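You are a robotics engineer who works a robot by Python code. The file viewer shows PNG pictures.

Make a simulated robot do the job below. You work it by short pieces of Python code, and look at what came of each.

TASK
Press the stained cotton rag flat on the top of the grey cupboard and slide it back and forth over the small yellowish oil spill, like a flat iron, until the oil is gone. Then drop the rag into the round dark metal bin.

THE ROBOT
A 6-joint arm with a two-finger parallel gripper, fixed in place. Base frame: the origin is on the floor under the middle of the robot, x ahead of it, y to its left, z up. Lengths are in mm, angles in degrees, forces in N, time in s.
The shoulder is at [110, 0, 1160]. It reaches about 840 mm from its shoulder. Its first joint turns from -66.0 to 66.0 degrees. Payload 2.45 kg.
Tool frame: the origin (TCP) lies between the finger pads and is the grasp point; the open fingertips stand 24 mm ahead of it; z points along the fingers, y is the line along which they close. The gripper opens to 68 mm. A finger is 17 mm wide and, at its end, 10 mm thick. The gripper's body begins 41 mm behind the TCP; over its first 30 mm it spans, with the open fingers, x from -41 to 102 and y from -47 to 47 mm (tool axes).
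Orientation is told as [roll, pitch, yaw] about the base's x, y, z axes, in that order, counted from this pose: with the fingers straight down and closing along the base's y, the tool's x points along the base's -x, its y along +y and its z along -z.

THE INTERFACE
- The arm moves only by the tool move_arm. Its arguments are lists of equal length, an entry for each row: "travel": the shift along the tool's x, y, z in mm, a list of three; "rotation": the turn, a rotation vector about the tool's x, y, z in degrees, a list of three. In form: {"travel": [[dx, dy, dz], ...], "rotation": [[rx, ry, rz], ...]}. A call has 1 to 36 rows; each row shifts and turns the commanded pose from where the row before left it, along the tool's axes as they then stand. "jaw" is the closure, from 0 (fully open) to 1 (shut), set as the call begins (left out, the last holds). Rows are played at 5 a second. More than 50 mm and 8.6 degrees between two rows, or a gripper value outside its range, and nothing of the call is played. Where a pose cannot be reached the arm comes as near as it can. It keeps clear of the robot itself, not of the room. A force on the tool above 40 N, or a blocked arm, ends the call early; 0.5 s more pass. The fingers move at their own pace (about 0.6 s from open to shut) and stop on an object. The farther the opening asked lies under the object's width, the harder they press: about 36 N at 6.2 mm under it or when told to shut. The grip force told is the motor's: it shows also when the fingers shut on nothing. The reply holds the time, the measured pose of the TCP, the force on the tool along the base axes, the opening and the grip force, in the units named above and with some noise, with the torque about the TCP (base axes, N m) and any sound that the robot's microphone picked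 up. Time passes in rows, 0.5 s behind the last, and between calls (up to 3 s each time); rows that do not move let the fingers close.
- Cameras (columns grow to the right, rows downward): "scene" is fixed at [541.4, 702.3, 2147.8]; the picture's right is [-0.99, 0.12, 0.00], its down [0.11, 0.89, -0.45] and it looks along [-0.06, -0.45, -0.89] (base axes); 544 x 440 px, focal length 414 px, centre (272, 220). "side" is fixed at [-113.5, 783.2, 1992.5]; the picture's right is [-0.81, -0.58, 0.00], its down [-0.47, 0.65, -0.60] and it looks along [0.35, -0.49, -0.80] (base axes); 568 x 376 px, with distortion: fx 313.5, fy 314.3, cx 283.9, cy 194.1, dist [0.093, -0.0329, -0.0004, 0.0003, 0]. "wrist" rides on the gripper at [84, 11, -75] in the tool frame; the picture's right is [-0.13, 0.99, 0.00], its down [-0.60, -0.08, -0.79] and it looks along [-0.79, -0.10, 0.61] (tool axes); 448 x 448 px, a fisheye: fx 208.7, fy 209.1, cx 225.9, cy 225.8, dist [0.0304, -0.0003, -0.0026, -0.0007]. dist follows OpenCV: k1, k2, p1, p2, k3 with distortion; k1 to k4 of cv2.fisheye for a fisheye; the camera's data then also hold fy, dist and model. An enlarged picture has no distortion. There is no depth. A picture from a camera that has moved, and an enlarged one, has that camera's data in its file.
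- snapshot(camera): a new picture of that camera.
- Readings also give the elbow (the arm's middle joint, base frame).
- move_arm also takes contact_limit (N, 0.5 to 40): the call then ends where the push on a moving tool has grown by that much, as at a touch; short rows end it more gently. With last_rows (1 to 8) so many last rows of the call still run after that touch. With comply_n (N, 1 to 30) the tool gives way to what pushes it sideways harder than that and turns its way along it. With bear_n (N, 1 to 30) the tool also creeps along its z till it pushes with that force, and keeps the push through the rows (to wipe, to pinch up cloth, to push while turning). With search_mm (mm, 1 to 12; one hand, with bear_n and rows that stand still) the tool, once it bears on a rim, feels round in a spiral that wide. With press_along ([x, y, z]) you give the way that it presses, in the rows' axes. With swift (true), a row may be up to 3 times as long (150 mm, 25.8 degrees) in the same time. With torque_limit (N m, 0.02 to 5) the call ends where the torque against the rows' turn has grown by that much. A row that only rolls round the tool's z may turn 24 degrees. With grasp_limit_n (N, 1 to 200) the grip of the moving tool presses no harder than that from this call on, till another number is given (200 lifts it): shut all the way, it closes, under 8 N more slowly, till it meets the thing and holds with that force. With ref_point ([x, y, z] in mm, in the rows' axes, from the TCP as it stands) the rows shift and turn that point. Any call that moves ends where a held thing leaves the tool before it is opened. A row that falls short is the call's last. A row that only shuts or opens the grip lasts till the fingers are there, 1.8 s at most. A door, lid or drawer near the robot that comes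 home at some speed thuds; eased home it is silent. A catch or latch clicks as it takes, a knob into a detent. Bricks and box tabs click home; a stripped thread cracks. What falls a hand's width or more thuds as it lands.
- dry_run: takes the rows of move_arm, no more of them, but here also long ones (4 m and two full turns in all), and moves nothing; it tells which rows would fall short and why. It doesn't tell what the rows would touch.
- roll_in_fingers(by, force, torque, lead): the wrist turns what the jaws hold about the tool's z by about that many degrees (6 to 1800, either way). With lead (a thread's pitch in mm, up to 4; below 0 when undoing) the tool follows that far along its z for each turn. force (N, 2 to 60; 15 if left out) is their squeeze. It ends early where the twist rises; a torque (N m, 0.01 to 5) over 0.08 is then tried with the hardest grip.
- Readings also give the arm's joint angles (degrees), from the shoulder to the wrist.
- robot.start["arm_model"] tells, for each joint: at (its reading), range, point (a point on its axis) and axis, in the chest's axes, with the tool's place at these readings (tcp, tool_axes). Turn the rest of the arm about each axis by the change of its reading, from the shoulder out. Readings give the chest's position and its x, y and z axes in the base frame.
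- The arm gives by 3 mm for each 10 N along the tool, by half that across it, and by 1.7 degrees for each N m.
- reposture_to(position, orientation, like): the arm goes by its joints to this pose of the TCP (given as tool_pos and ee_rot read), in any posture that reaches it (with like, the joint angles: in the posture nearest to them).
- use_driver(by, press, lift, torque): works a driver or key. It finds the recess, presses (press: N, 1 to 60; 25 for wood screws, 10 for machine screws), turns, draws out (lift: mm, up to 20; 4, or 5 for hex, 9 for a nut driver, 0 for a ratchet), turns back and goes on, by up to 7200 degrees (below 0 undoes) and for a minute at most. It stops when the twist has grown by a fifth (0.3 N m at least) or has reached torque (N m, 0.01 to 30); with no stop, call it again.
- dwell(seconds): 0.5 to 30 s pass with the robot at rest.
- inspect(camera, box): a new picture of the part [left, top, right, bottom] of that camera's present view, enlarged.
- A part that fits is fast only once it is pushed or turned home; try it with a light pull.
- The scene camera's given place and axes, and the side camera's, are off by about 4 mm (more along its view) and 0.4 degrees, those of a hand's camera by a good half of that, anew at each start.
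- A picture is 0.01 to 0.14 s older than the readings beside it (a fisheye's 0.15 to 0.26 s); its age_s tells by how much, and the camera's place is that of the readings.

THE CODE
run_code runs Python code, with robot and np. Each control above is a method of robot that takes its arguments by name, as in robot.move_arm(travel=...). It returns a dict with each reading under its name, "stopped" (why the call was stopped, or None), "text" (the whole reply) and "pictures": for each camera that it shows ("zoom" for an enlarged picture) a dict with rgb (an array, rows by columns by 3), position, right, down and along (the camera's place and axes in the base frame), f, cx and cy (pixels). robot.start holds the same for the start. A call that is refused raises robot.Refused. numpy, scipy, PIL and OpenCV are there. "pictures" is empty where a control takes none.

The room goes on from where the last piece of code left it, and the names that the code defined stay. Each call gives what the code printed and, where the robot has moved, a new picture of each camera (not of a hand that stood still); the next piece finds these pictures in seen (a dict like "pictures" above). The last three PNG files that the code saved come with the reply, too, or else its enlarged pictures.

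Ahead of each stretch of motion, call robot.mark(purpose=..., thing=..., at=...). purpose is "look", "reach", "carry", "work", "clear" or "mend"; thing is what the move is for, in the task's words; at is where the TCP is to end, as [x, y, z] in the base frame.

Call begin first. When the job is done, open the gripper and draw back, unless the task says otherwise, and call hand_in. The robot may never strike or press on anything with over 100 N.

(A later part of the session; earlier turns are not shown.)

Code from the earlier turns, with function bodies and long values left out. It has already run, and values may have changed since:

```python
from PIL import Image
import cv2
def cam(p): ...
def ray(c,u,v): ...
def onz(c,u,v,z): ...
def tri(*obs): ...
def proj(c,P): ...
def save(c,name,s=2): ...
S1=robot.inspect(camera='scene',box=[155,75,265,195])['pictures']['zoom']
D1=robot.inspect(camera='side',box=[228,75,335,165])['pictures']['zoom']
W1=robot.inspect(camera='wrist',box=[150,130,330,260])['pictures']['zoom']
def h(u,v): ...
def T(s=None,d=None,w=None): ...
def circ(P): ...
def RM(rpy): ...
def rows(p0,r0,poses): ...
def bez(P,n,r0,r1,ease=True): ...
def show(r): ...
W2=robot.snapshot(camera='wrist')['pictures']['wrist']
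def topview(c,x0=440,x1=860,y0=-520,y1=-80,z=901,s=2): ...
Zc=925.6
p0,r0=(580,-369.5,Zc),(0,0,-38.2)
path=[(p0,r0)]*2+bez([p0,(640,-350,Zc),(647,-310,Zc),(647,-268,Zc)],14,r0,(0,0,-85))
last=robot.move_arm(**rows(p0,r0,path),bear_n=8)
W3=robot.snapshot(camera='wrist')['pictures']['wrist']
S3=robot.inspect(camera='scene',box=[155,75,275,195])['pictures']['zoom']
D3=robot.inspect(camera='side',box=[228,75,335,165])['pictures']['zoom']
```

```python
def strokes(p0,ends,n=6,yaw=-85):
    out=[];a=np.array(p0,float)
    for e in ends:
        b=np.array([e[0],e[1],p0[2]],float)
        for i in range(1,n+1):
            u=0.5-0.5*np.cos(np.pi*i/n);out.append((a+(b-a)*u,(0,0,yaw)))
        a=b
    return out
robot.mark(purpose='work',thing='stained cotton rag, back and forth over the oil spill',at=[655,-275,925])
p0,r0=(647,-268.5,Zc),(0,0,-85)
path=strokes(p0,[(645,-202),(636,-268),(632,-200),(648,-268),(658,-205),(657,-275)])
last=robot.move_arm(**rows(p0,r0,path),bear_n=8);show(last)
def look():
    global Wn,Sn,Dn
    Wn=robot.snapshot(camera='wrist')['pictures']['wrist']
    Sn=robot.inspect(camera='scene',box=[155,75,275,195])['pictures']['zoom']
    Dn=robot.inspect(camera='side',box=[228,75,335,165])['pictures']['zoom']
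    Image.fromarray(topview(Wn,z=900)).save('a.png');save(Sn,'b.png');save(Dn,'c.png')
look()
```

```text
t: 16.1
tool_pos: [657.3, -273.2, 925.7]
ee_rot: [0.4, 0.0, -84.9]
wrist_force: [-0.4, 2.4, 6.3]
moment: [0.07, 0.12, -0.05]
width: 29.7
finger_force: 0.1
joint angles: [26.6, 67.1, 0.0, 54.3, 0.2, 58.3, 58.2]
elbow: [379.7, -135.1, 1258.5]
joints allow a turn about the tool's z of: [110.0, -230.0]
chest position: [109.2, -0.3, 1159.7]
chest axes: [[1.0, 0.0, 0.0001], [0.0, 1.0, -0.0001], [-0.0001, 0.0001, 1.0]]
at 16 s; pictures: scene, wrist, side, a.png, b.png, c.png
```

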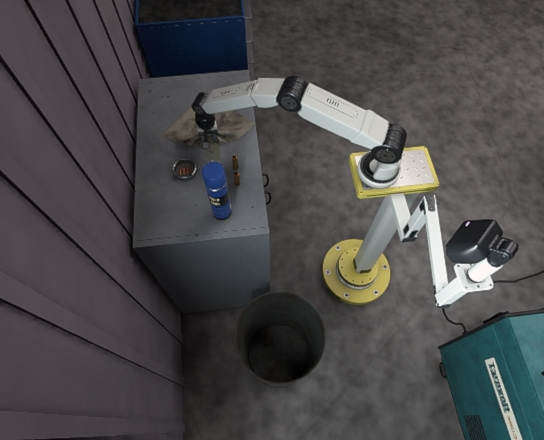

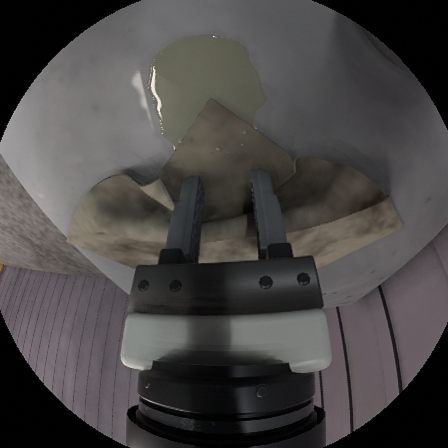

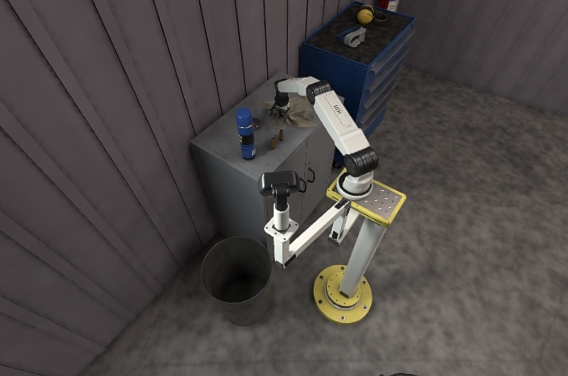

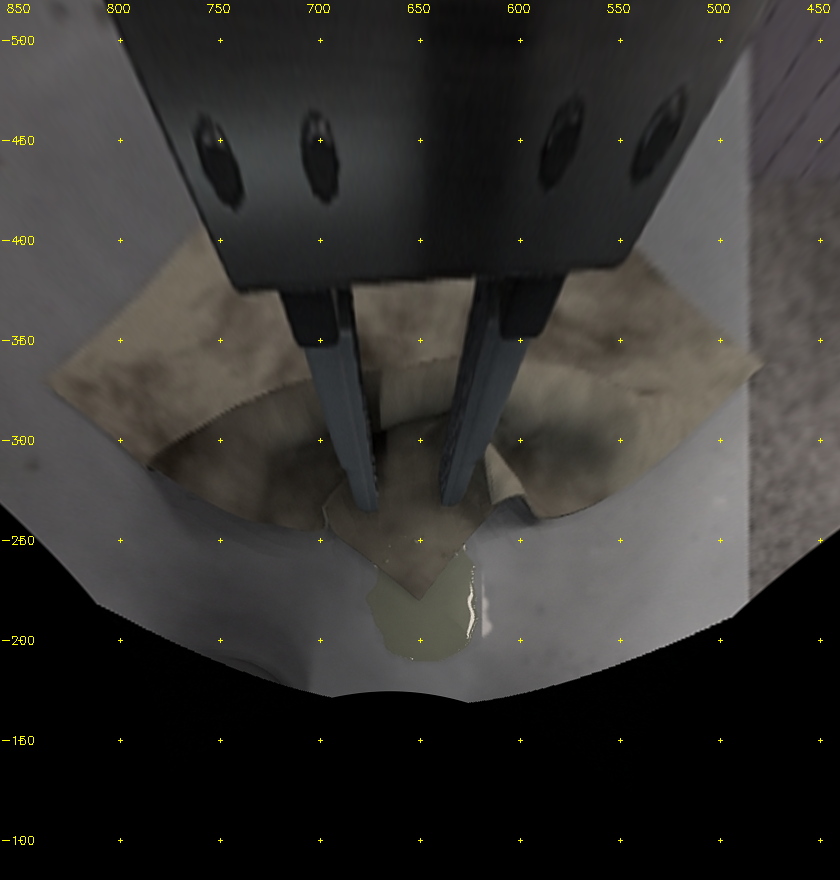

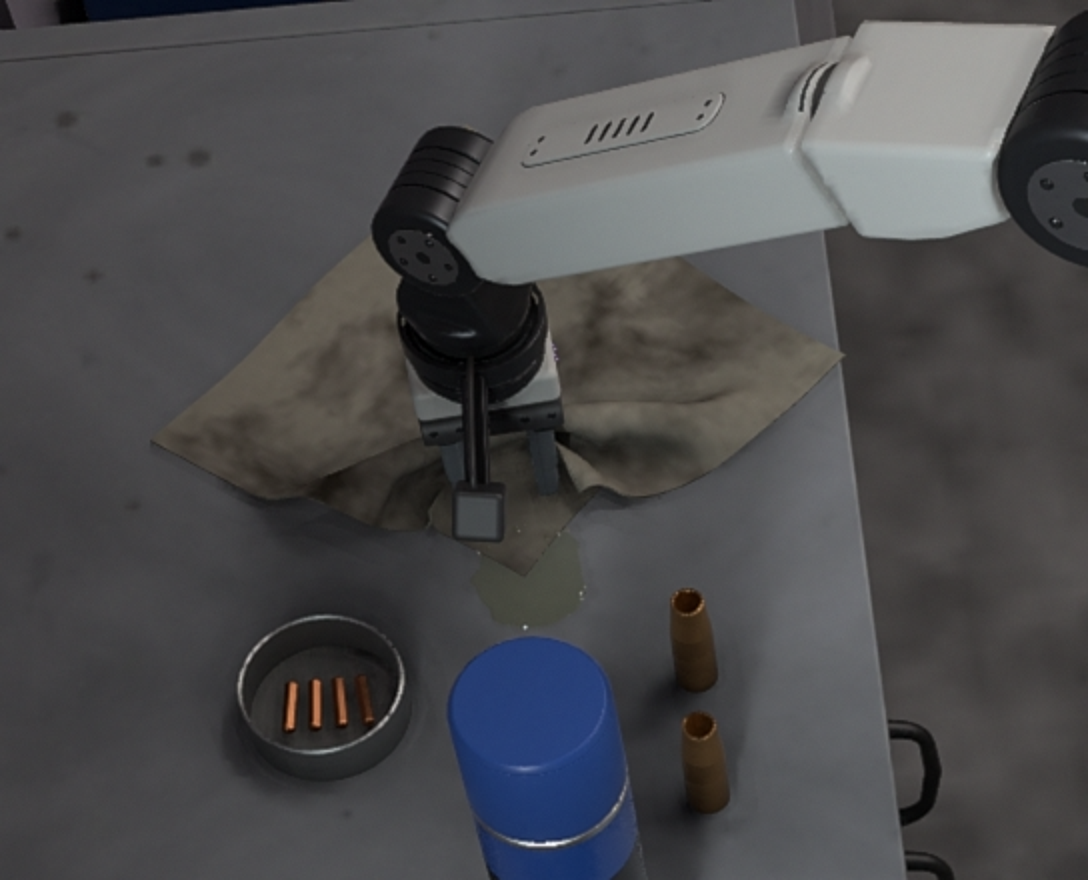

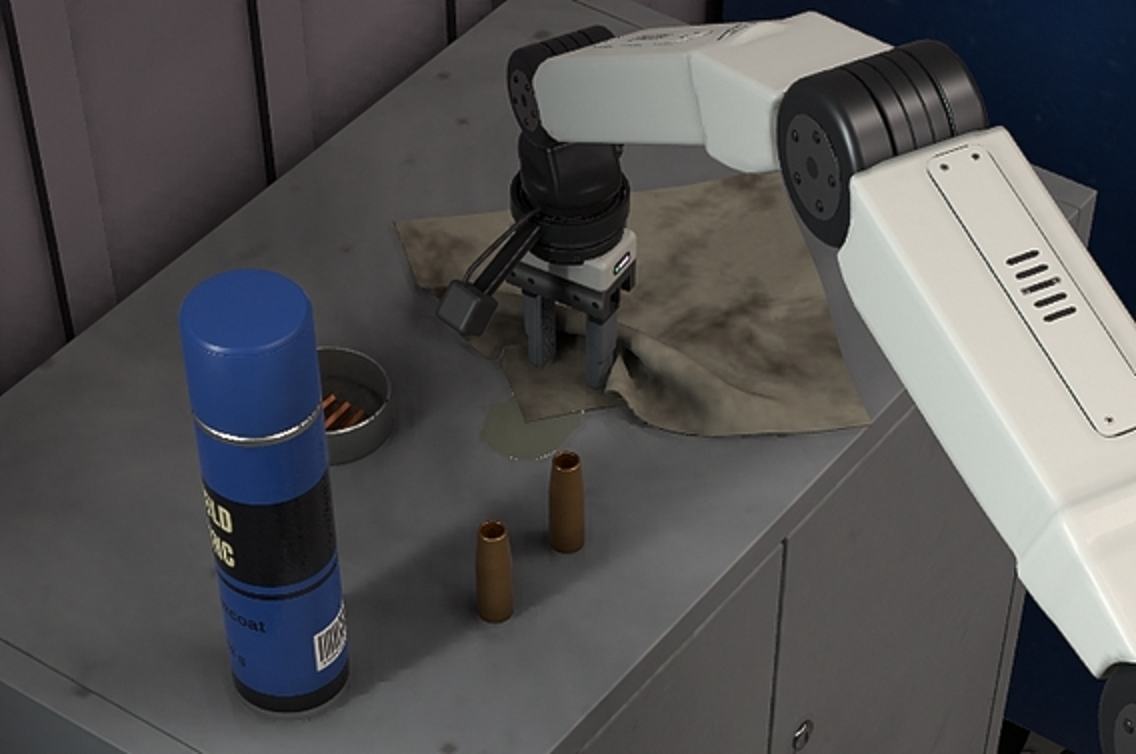

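```python
Wz=robot.inspect(camera='wrist',box=[110,15,330,235])['pictures']['zoom']
save(Wz,'c.png')
a=topview(W1,x0=580,x1=720,y0=-310,y1=-160,z=900,s=4)
b=topview(W3,x0=580,x1=720,y0=-310,y1=-160,z=900,s=4)
c=topview(Wz,x0=580,x1=720,y0=-310,y1=-160,z=900,s=4)
im=np.hstack([a,b,c]).astype(float);Image.fromarray(np.clip((im-30)*2.2,0,255).astype(np.uint8)).save('a.png')
a=topview(S1,x0=580,x1=720,y0=-310,y1=-160,z=900,s=4)
b=topview(S3,x0=580,x1=720,y0=-310,y1=-160,z=900,s=4)
c=topview(Sn,x0=580,x1=720,y0=-310,y1=-160,z=900,s=4)
im=np.hstack([a,b,c]).astype(float);Image.fromarray(np.clip((im-30)*2.2,0,255).astype(np.uint8)).save('b.png')
W4,S4,D4=Wz,Sn,Dn
```

```text
at 16 s; pictures: c.png, a.png, b.png
```

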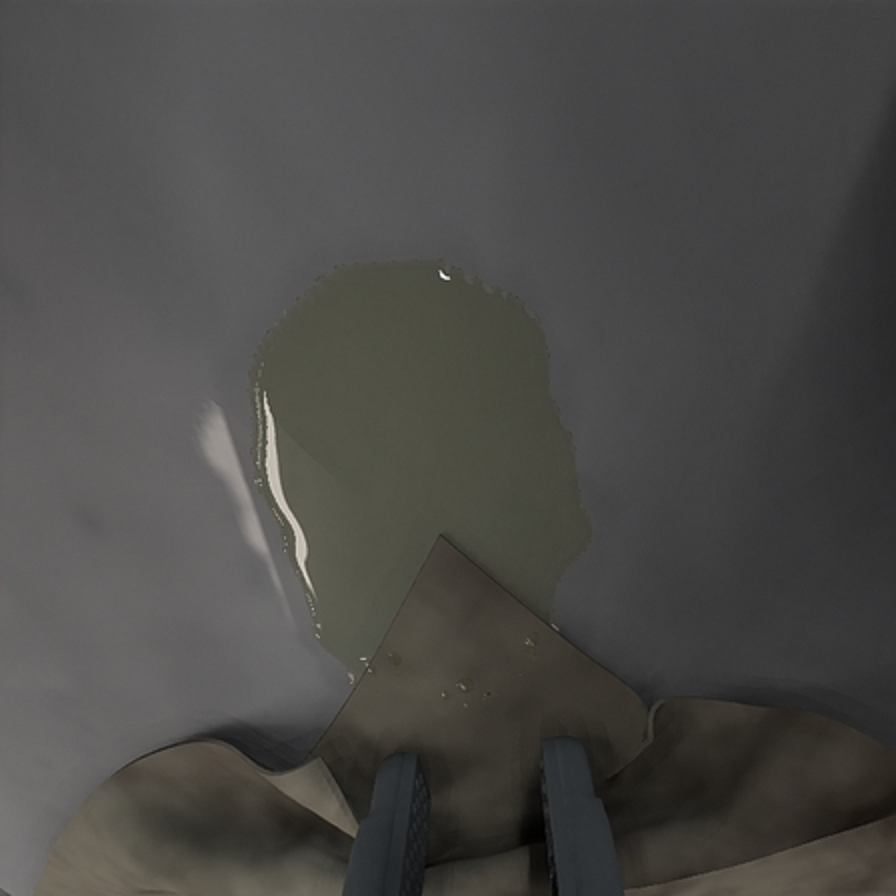

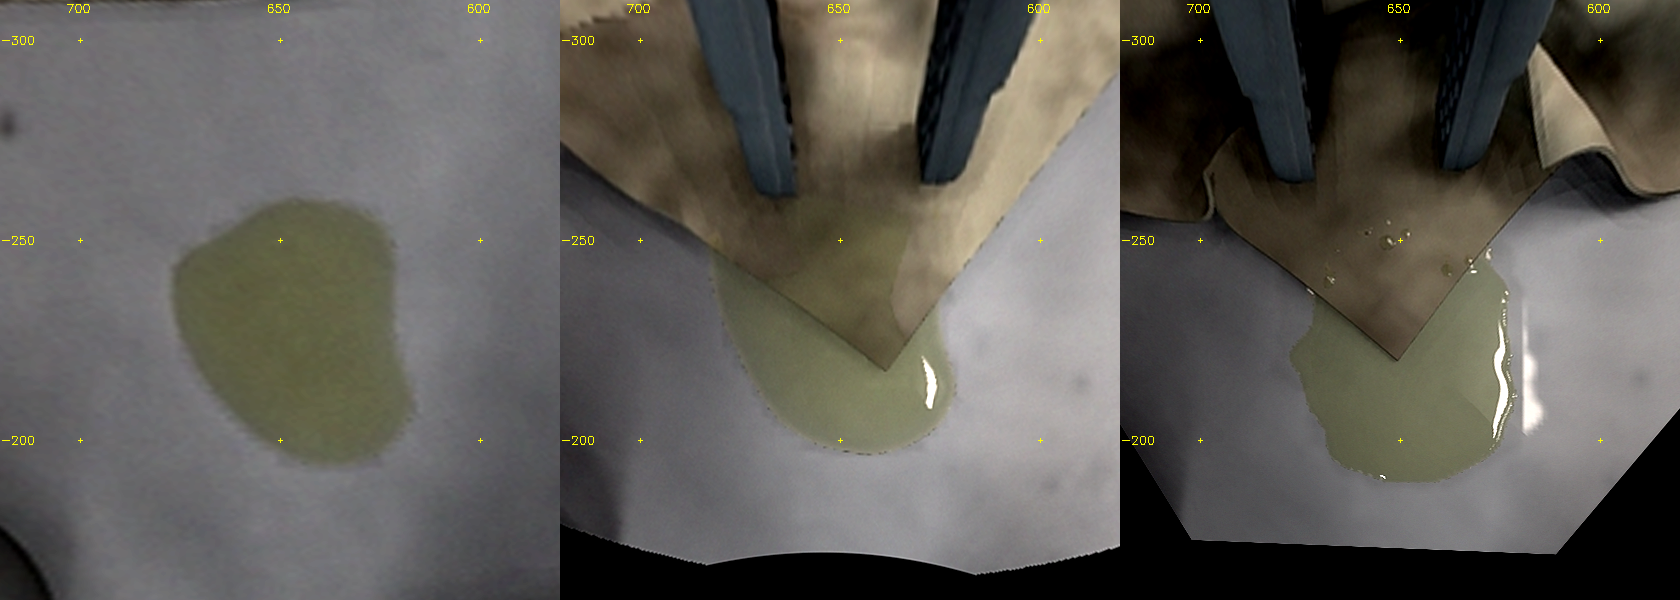

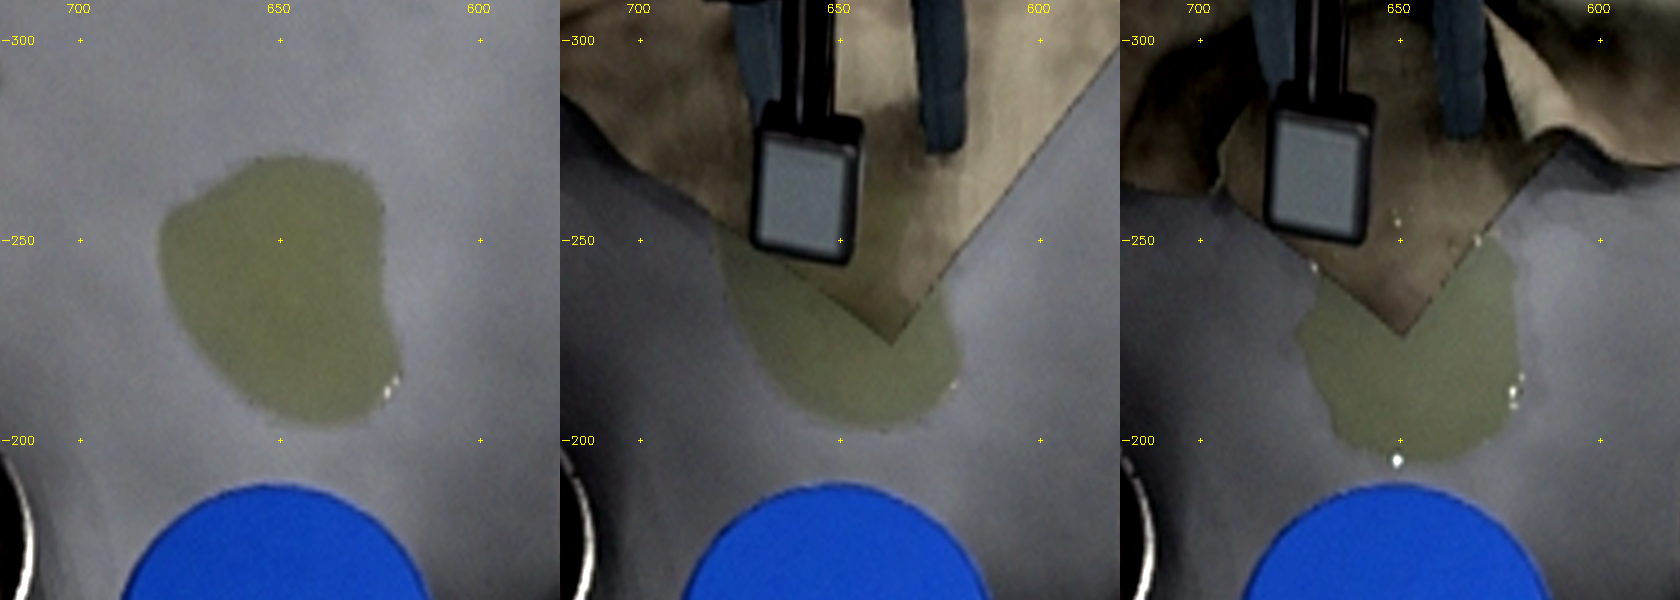

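```python
def col(c,x,y,r=4):
    X,Y=np.meshgrid(np.arange(x-r,x+r+.1,.5),np.arange(y-r,y+r+.1,.5))
    uv=proj(c,np.c_[X.ravel(),Y.ravel(),np.full(X.size,900.)]).round().astype(int)
    return c['rgb'][uv[:,1],uv[:,0]].mean(0).round(1)
for n,c in (('S1',S1),('S3',S3),('S4',S4)):
    print(n,col(c,645,-214),col(c,632,-218),col(c,660,-218),'bg',col(c,605,-215),col(c,690,-215))
for n,c in (('D1',D1),('D3',D3),('D4',D4)):
    print(n,col(c,645,-206),col(c,632,-210),col(c,660,-212),'bg',col(c,605,-215),col(c,690,-215))
```

```text
S1 [77.4 78.2 66.9] [76.4 77.8 66. ] [75.8 76.8 68.2] bg [81.9 82.6 85.3] [83.  83.5 86.3]
S3 [72.6 73.8 63.1] [73.6 75.  64.2] [67.  67.9 59.5] bg [80.3 81.2 84. ] [61.4 61.7 64. ]
S4 [73.8 75.2 65.6] [75.2 76.5 67.2] [69.4 70.4 61.6] bg [79.4 80.5 82.9] [63.8 64.3 66.5]
D1 [81.  80.2 65.9] [80.9 80.5 66. ] [78.3 77.1 64.8] bg [84.5 83.  82.5] [87.2 86.  86. ]
D3 [76.4 75.8 62.5] [77.3 77.  63.9] [70.5 69.6 58.4] bg [82.7 81.8 81.3] [63.2 61.9 62.1]
D4 [78.6 77.9 66.1] [79.1 79.3 67.7] [72.8 72.5 61.8] bg [82.1 81.1 80.5] [65.6 64.7 64.7]
at 16 s; pictures: none, as the robot has not moved
```

```python
robot.mark(purpose='work',thing='stained cotton rag, back and forth over the oil spill',at=[647,-275,925])
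p0,r0=(657,-275,Zc),(0,0,-85)
path=strokes(p0,[(650,-190),(642,-250),(636,-188),(650,-250),(655,-193),(647,-275)])
last=robot.move_arm(**rows(p0,r0,path),bear_n=9);show(last)
def look2():
    global Wn,Sn,Dn,Wz
    Sn=robot.inspect(camera='scene',box=[155,75,275,195])['pictures']['zoom']
    Dn=robot.inspect(camera='side',box=[228,75,335,165])['pictures']['zoom']
    Wz=robot.inspect(camera='wrist',box=[110,15,330,235])['pictures']['zoom']
    im=np.hstack([topview(c,x0=580,x1=720,y0=-310,y1=-160,z=900,s=4) for c in (Wz,Sn,Dn)]).astype(float)
    Image.fromarray(np.clip((im-30)*2.2,0,255).astype(np.uint8)).save('a.png');save(Sn,'b.png');save(Wz,'c.png')
    print('S',col(Sn,645,-214),col(Sn,632,-218),col(Sn,660,-218),'bg',col(Sn,605,-215),col(Sn,690,-215))
look2()
```

```text
t: 23.8
tool_pos: [647.0, -272.7, 925.5]
ee_rot: [0.4, 0.0, -85.0]
wrist_force: [0.4, 3.8, 8.0]
moment: [0.09, 0.16, -0.02]
width: 29.9
finger_force: 0.0
joint angles: [27.0, 65.1, 0.0, 58.2, 0.2, 56.4, 57.8]
elbow: [378.4, -135.8, 1266.9]
joints allow a turn about the tool's z of: [110.0, -230.0]
chest position: [109.2, -0.3, 1159.7]
chest axes: [[1.0, 0.0, 0.0001], [0.0, 1.0, -0.0001], [-0.0001, 0.0001, 1.0]]
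S [74.9 76.4 67.6] [76.6 78.1 69.6] [68.9 70.5 62.4] bg [79.8 80.6 83.4] [61.9 62.3 64.6]
at 24 s; pictures: scene, wrist, side, a.png, b.png, c.png
```

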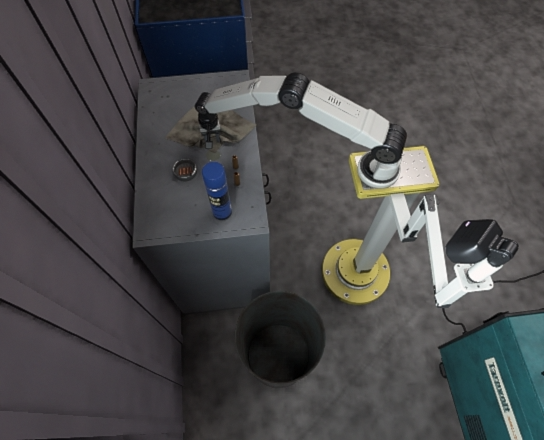

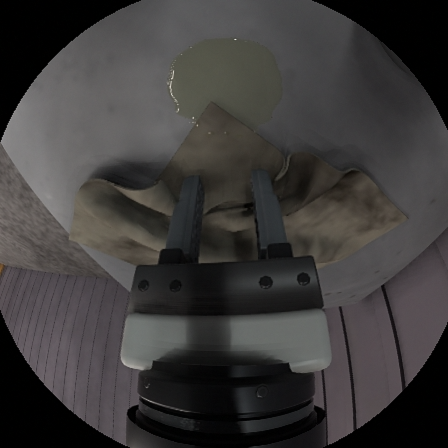

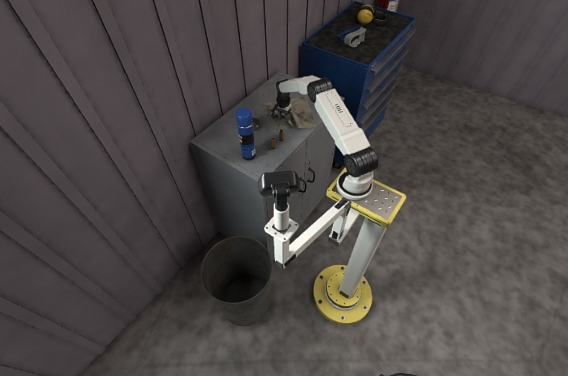

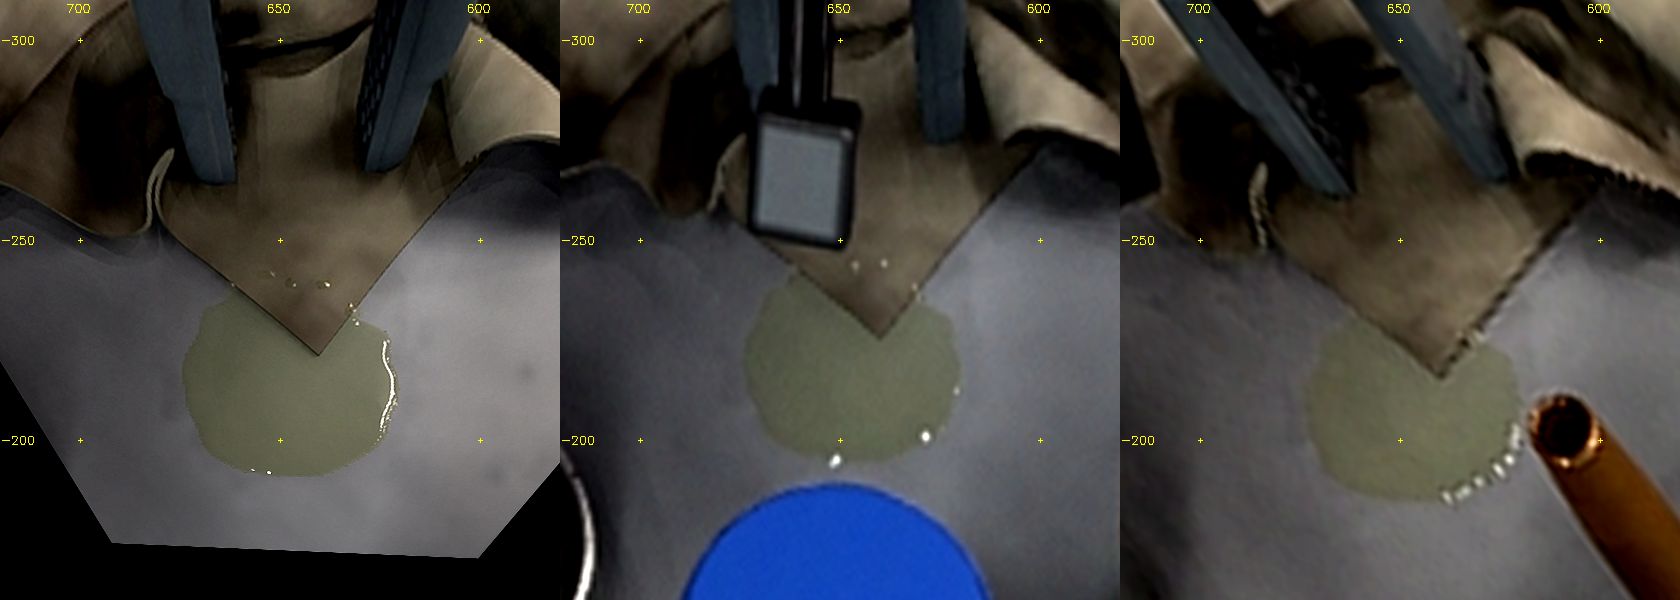

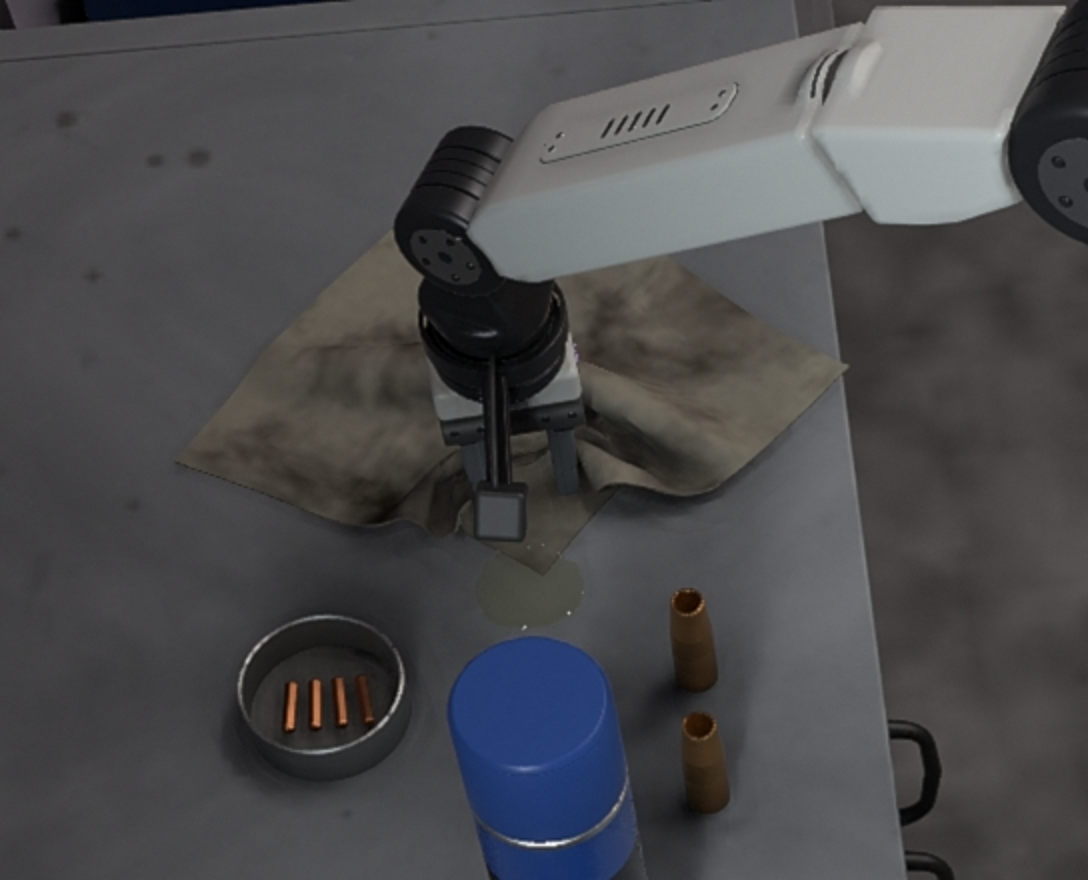

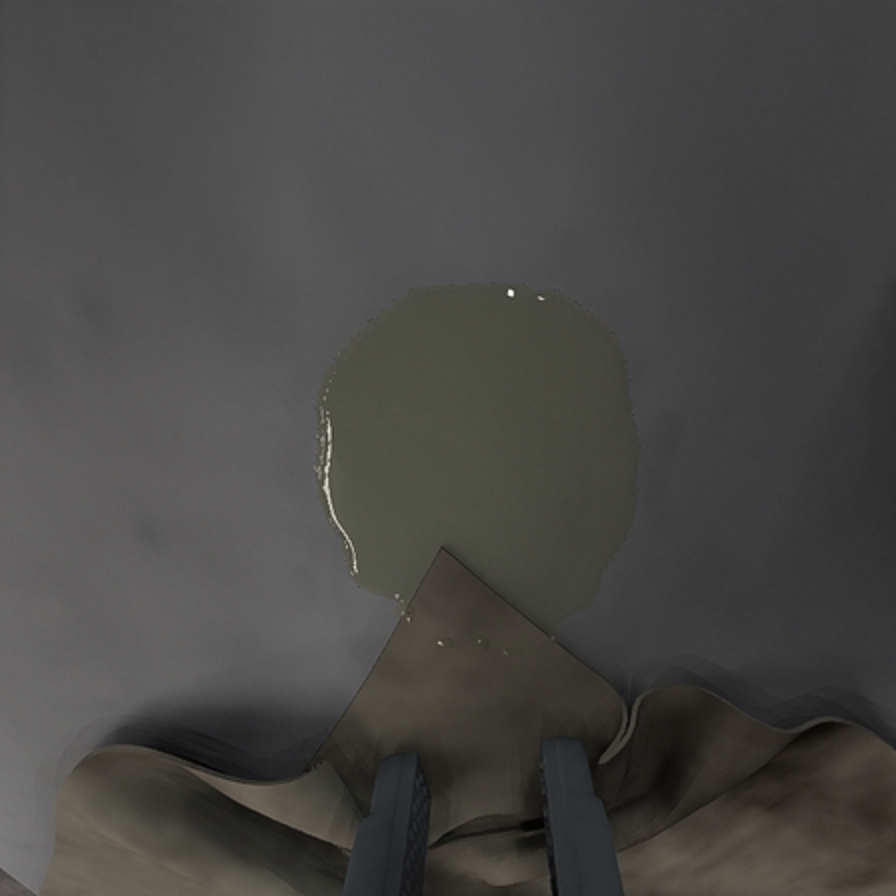

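```python
robot.mark(purpose='work',thing='stained cotton rag, back and forth over the oil spill',at=[647,-268,925])
p0,r0=(647,-275,Zc),(0,0,-85)
path=strokes(p0,[(646,-184),(640,-235),(636,-184),(648,-235),(655,-190),(654,-235)])
last=robot.move_arm(**rows(p0,r0,path),bear_n=10);show(last)
if not last['stopped']:
    p0=(654,-235,Zc)
    path=strokes(p0,[(646,-184),(638,-235),(636,-184),(648,-235),(654,-189),(647,-268)])
    last=robot.move_arm(**rows(p0,r0,path),bear_n=10);show(last)
look2()
```

```text
t: 31.4
tool_pos: [654.1, -233.4, 925.1]
ee_rot: [0.3, 0.0, -85.0]
wrist_force: [1.4, 4.4, 11.3]
moment: [0.07, 0.13, -0.07]
width: 29.9
finger_force: 0.1
joint angles: [23.2, 63.1, 0.0, 62.4, 0.2, 54.4, 61.7]
elbow: [383.4, -115.2, 1280.7]
joints allow a turn about the tool's z of: [110.0, -230.0]
chest position: [109.1, -0.2, 1159.7]
chest axes: [[1.0, 0.0, 0.0002], [0.0, 1.0, -0.0002], [-0.0002, 0.0002, 1.0]]
t: 39.2
tool_pos: [648.3, -267.1, 924.9]
ee_rot: [0.3, 0.0, -85.0]
wrist_force: [1.5, 4.1, 9.4]
moment: [0.11, 0.09, -0.07]
width: 29.9
finger_force: 0.0
joint angles: [26.4, 64.7, 0.0, 59.2, 0.2, 55.9, 58.5]
elbow: [374.5, -133.6, 1270.9]
joints allow a turn about the tool's z of: [110.0, -230.0]
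chest position: [109.2, -0.3, 1159.7]
chest axes: [[1.0, 0.0, 0.0001], [0.0, 1.0, -0.0001], [-0.0001, 0.0001, 1.0]]
S [76.2 78.  70.3] [79.3 81.  74.4] [69.5 70.9 64.7] bg [80.5 81.4 84. ] [60.8 61.  63.5]
at 39 s; pictures: scene, wrist, side, a.png, b.png, c.png
```

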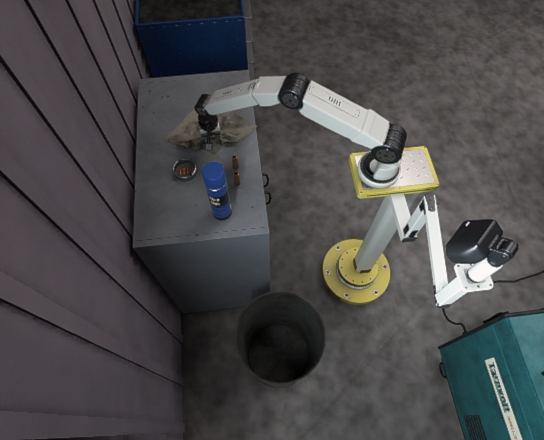

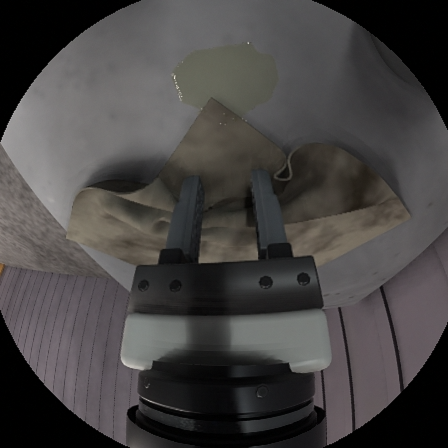

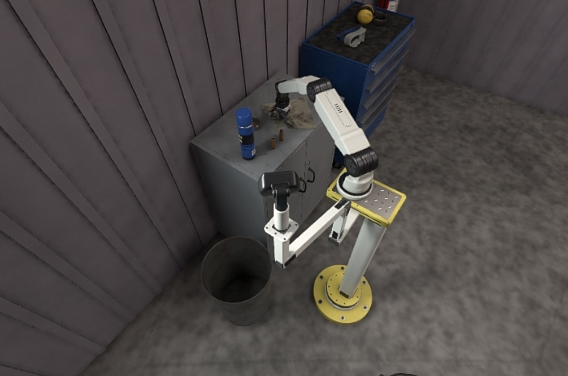

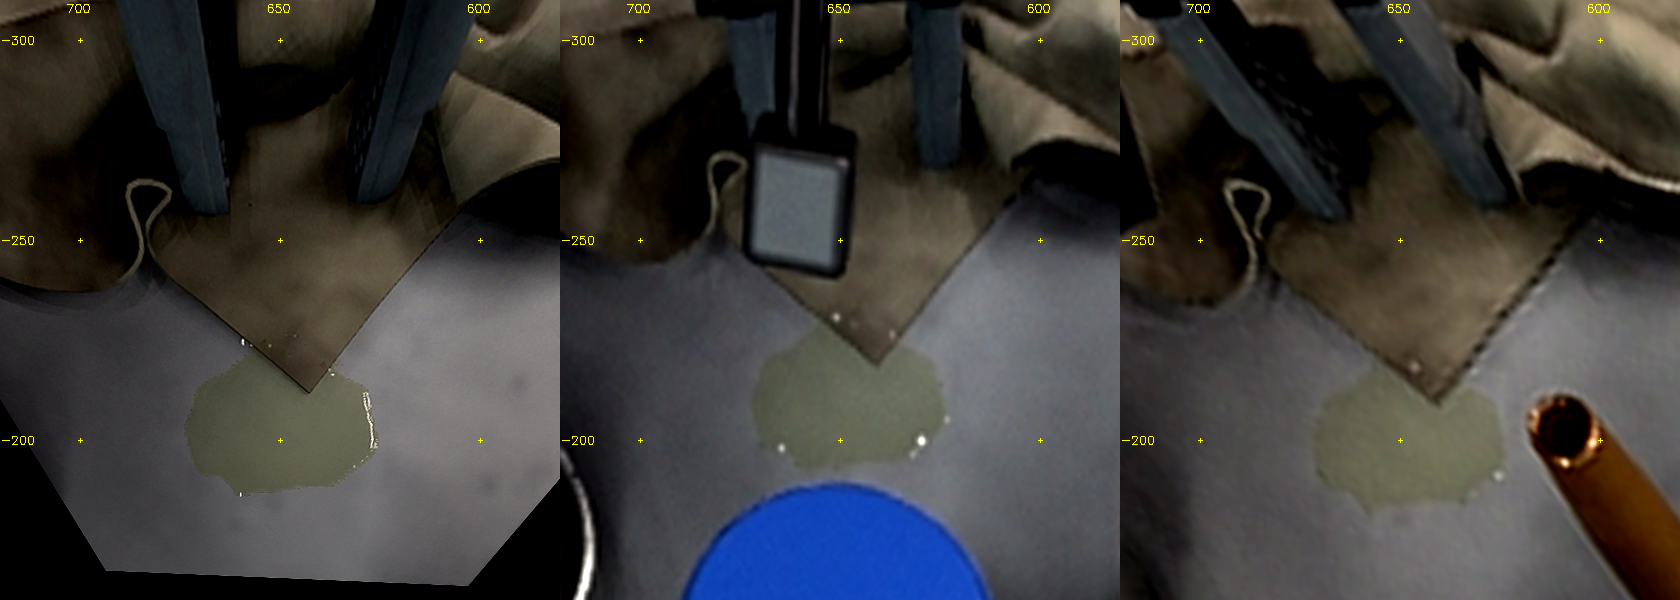

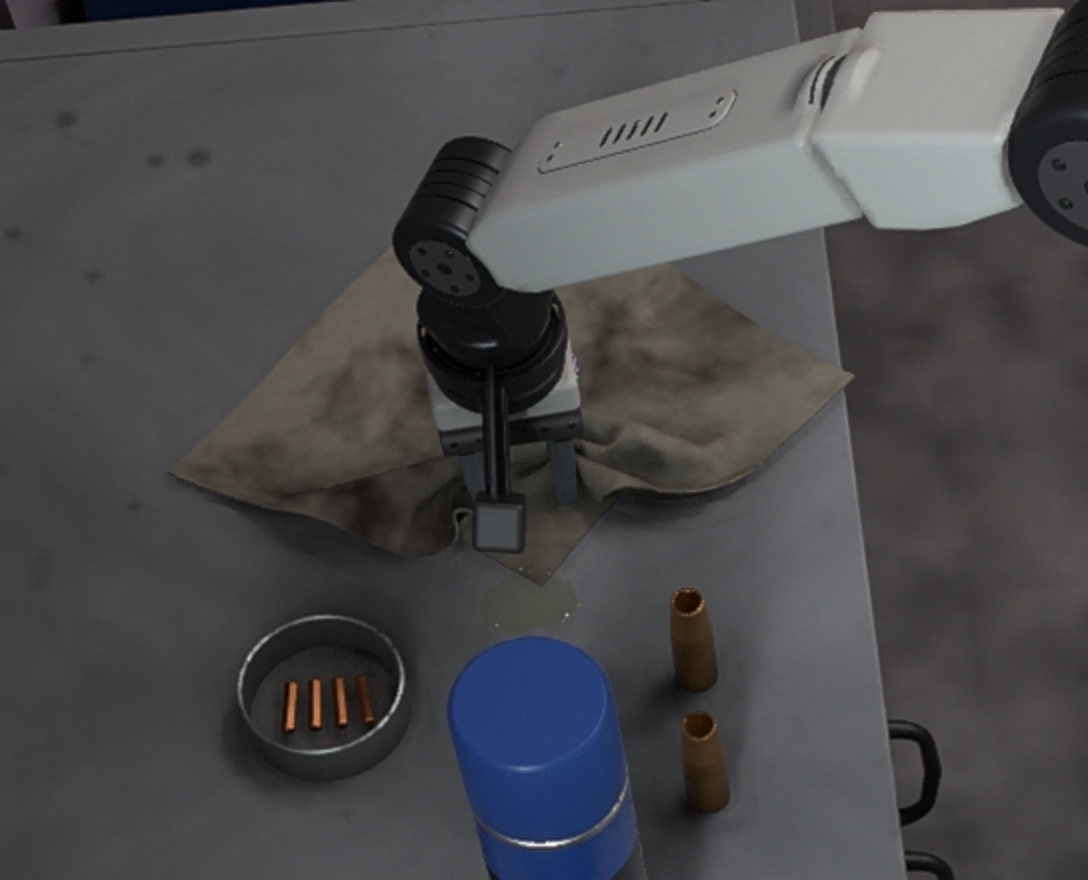

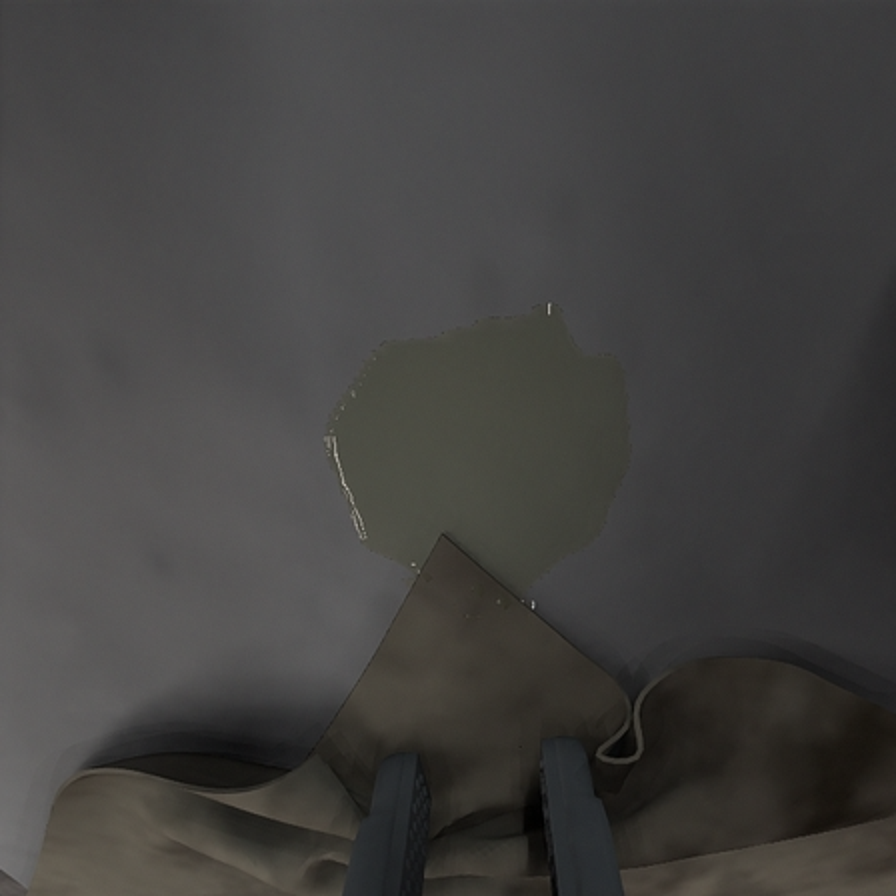

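```python
robot.mark(purpose='work',thing='stained cotton rag, back and forth over the oil spill',at=[647,-262,925])
p0,r0=(647.5,-268.5,Zc),(0,0,-85)
path=strokes(p0,[(644,-178),(636,-222),(635,-176),(646,-222),(654,-184),(660,-222)])
last=robot.move_arm(**rows(p0,r0,path),bear_n=12);show(last)
if not last['stopped']:
    p0=(660,-222,Zc)
    path=strokes(p0,[(644,-178),(634,-222),(636,-176),(650,-222),(652,-183),(647,-262)])
    last=robot.move_arm(**rows(p0,r0,path),bear_n=12);show(last)
look2()
```

```text
t: 46.8
tool_pos: [659.3, -219.8, 924.8]
ee_rot: [0.3, 0.1, -85.0]
wrist_force: [-1.0, 4.5, 13.0]
moment: [0.16, 0.15, -0.02]
width: 30.0
finger_force: 0.0
joint angles: [21.8, 63.2, 0.0, 62.2, 0.2, 54.5, 63.1]
elbow: [385.2, -110.9, 1276.0]
joints allow a turn about the tool's z of: [110.0, -230.0]
chest position: [109.1, -0.2, 1159.7]
chest axes: [[1.0, 0.0, 0.0002], [0.0, 1.0, -0.0002], [-0.0002, 0.0002, 1.0]]
t: 54.5
tool_pos: [648.4, -259.4, 925.2]
ee_rot: [0.3, 0.0, -85.0]
wrist_force: [1.2, 4.5, 12.5]
moment: [0.08, 0.18, -0.05]
width: 29.9
finger_force: 0.2
joint angles: [25.8, 64.1, 0.0, 60.3, 0.2, 55.4, 59.1]
elbow: [377.7, -128.8, 1269.6]
joints allow a turn about the tool's z of: [110.0, -230.0]
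chest position: [109.1, -0.2, 1159.7]
chest axes: [[1.0, 0.0, 0.0002], [0.0, 1.0, -0.0002], [-0.0002, 0.0002, 1.0]]
S [68.5 67.9 61.9] [81.2 81.2 82.5] [71.8 72.1 74.6] bg [81.4 82.4 85.1] [59.8 60.2 62.4]
at 55 s; pictures: scene, wrist, side, a.png, b.png, c.png
```

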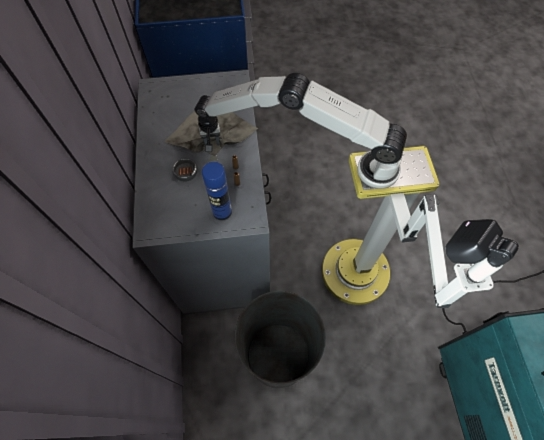

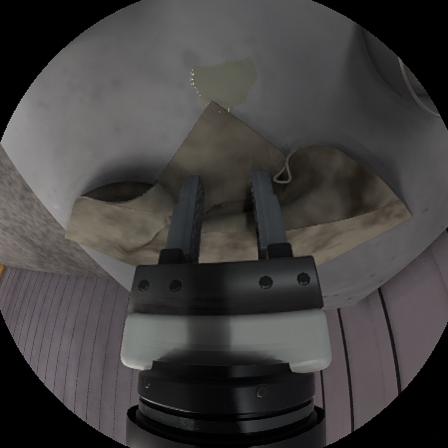

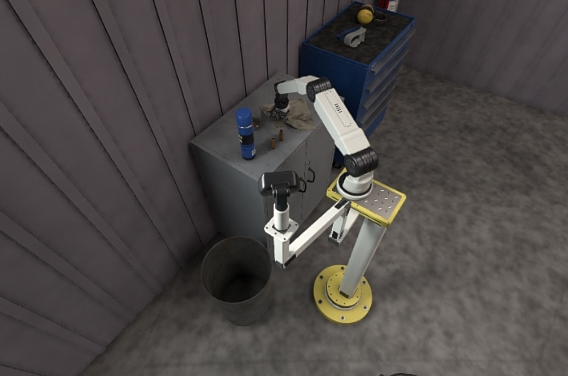

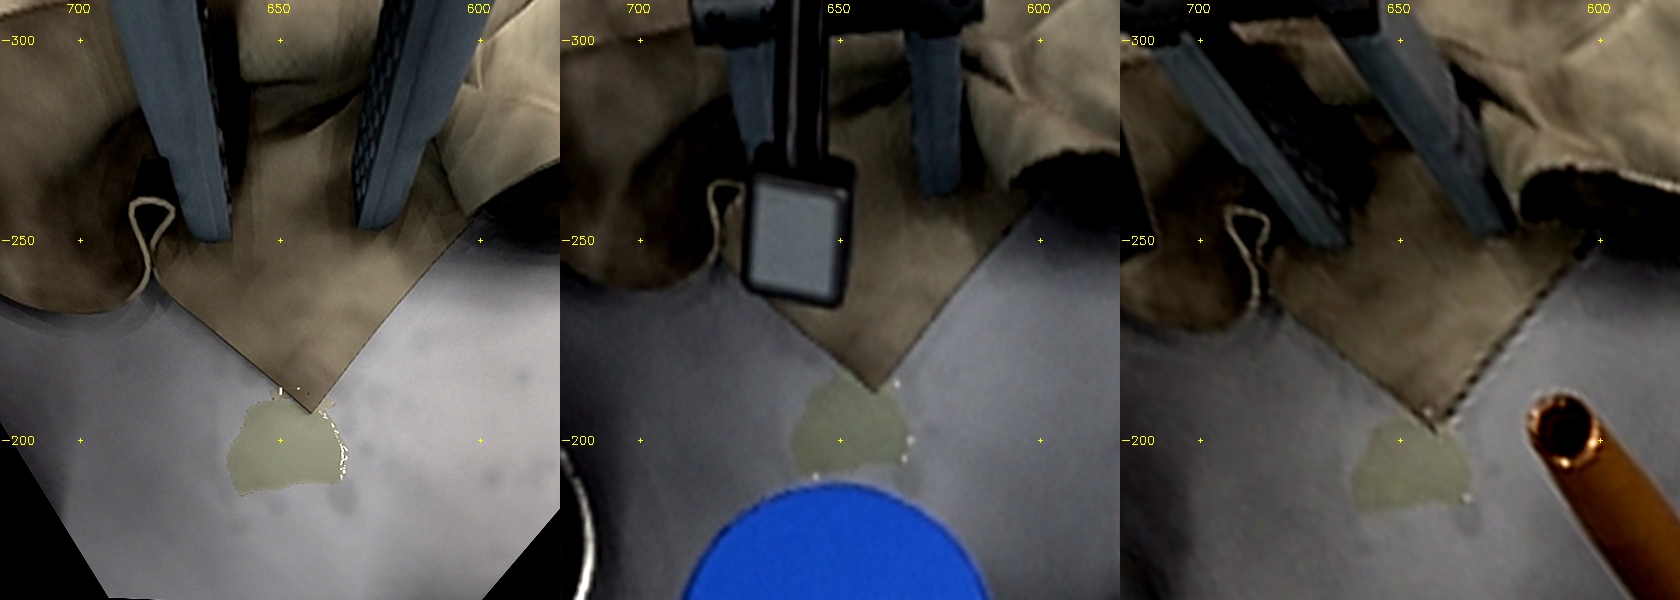

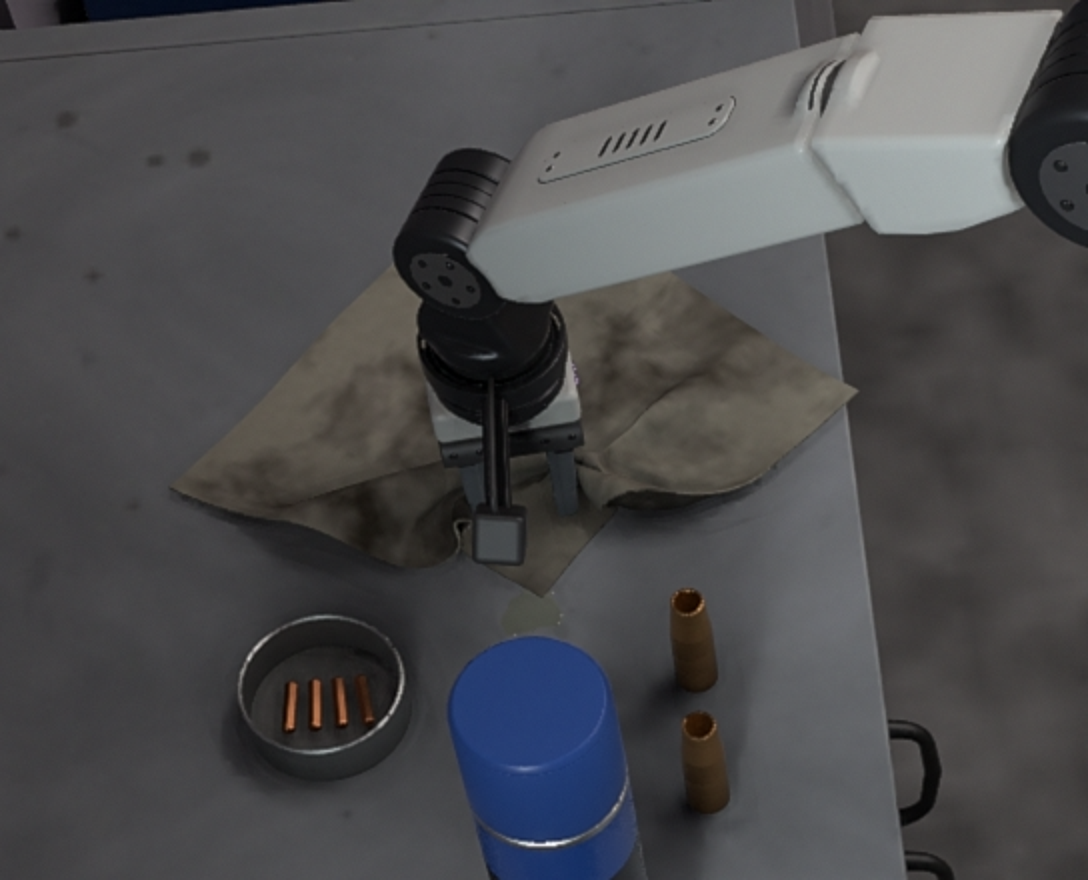

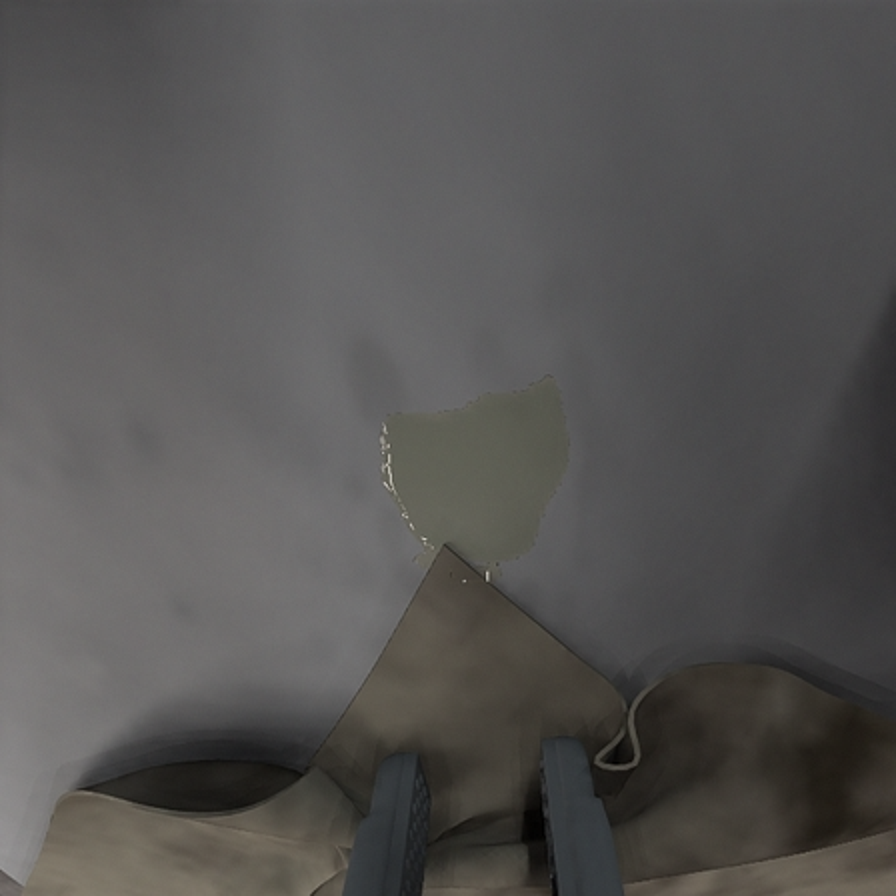

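```python
robot.mark(purpose='work',thing='stained cotton rag, back and forth over the oil spill',at=[647,-262,925])
p0,r0=(648,-262,Zc),(0,0,-85)
path=strokes(p0,[(634,-177),(628,-220),(627,-179),(634,-220),(638,-177),(624,-212)])
last=robot.move_arm(**rows(p0,r0,path),bear_n=12);show(last)
if not last['stopped']:
    p0=(624,-212,Zc)
    path=strokes(p0,[(665,-203),(622,-198),(663,-193),(622,-189),(656,-186)])
    path+=strokes((656,-186,Zc),[(647,-262)])
    last=robot.move_arm(**rows(p0,r0,path),bear_n=12);show(last)
look2()
```

```text
t: 62.2
tool_pos: [625.2, -209.8, 926.3]
ee_rot: [0.4, 0.0, -85.0]
wrist_force: [1.1, 4.6, 13.3]
moment: [0.13, 0.16, -0.08]
width: 29.8
finger_force: 0.1
joint angles: [22.2, 56.7, 0.0, 75.2, 0.2, 47.9, 62.7]
elbow: [371.4, -108.0, 1313.1]
joints allow a turn about the tool's z of: [110.0, -230.0]
chest position: [109.1, -0.2, 1159.7]
chest axes: [[1.0, 0.0, 0.0002], [0.0, 1.0, -0.0002], [-0.0002, 0.0002, 1.0]]
t: 69.8
tool_pos: [646.2, -259.9, 926.1]
ee_rot: [0.3, 0.0, -85.0]
wrist_force: [0.5, 3.2, 10.4]
moment: [0.08, 0.15, -0.07]
width: 29.9
finger_force: 0.0
joint angles: [25.8, 63.9, 0.0, 60.7, 0.2, 55.2, 59.1]
elbow: [376.4, -127.4, 1276.3]
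joints allow a turn about the tool's z of: [110.0, -230.0]
chest position: [109.1, -0.2, 1159.7]
chest axes: [[1.0, 0.0, 0.0002], [0.0, 1.0, -0.0002], [-0.0002, 0.0002, 1.0]]
S [70.7 69.9 69.4] [81.  81.6 82.9] [71.9 72.7 75. ] bg [81.6 82.7 85.2] [58.3 58.9 60.8]
at 70 s; pictures: scene, wrist, side, a.png, b.png, c.png
```

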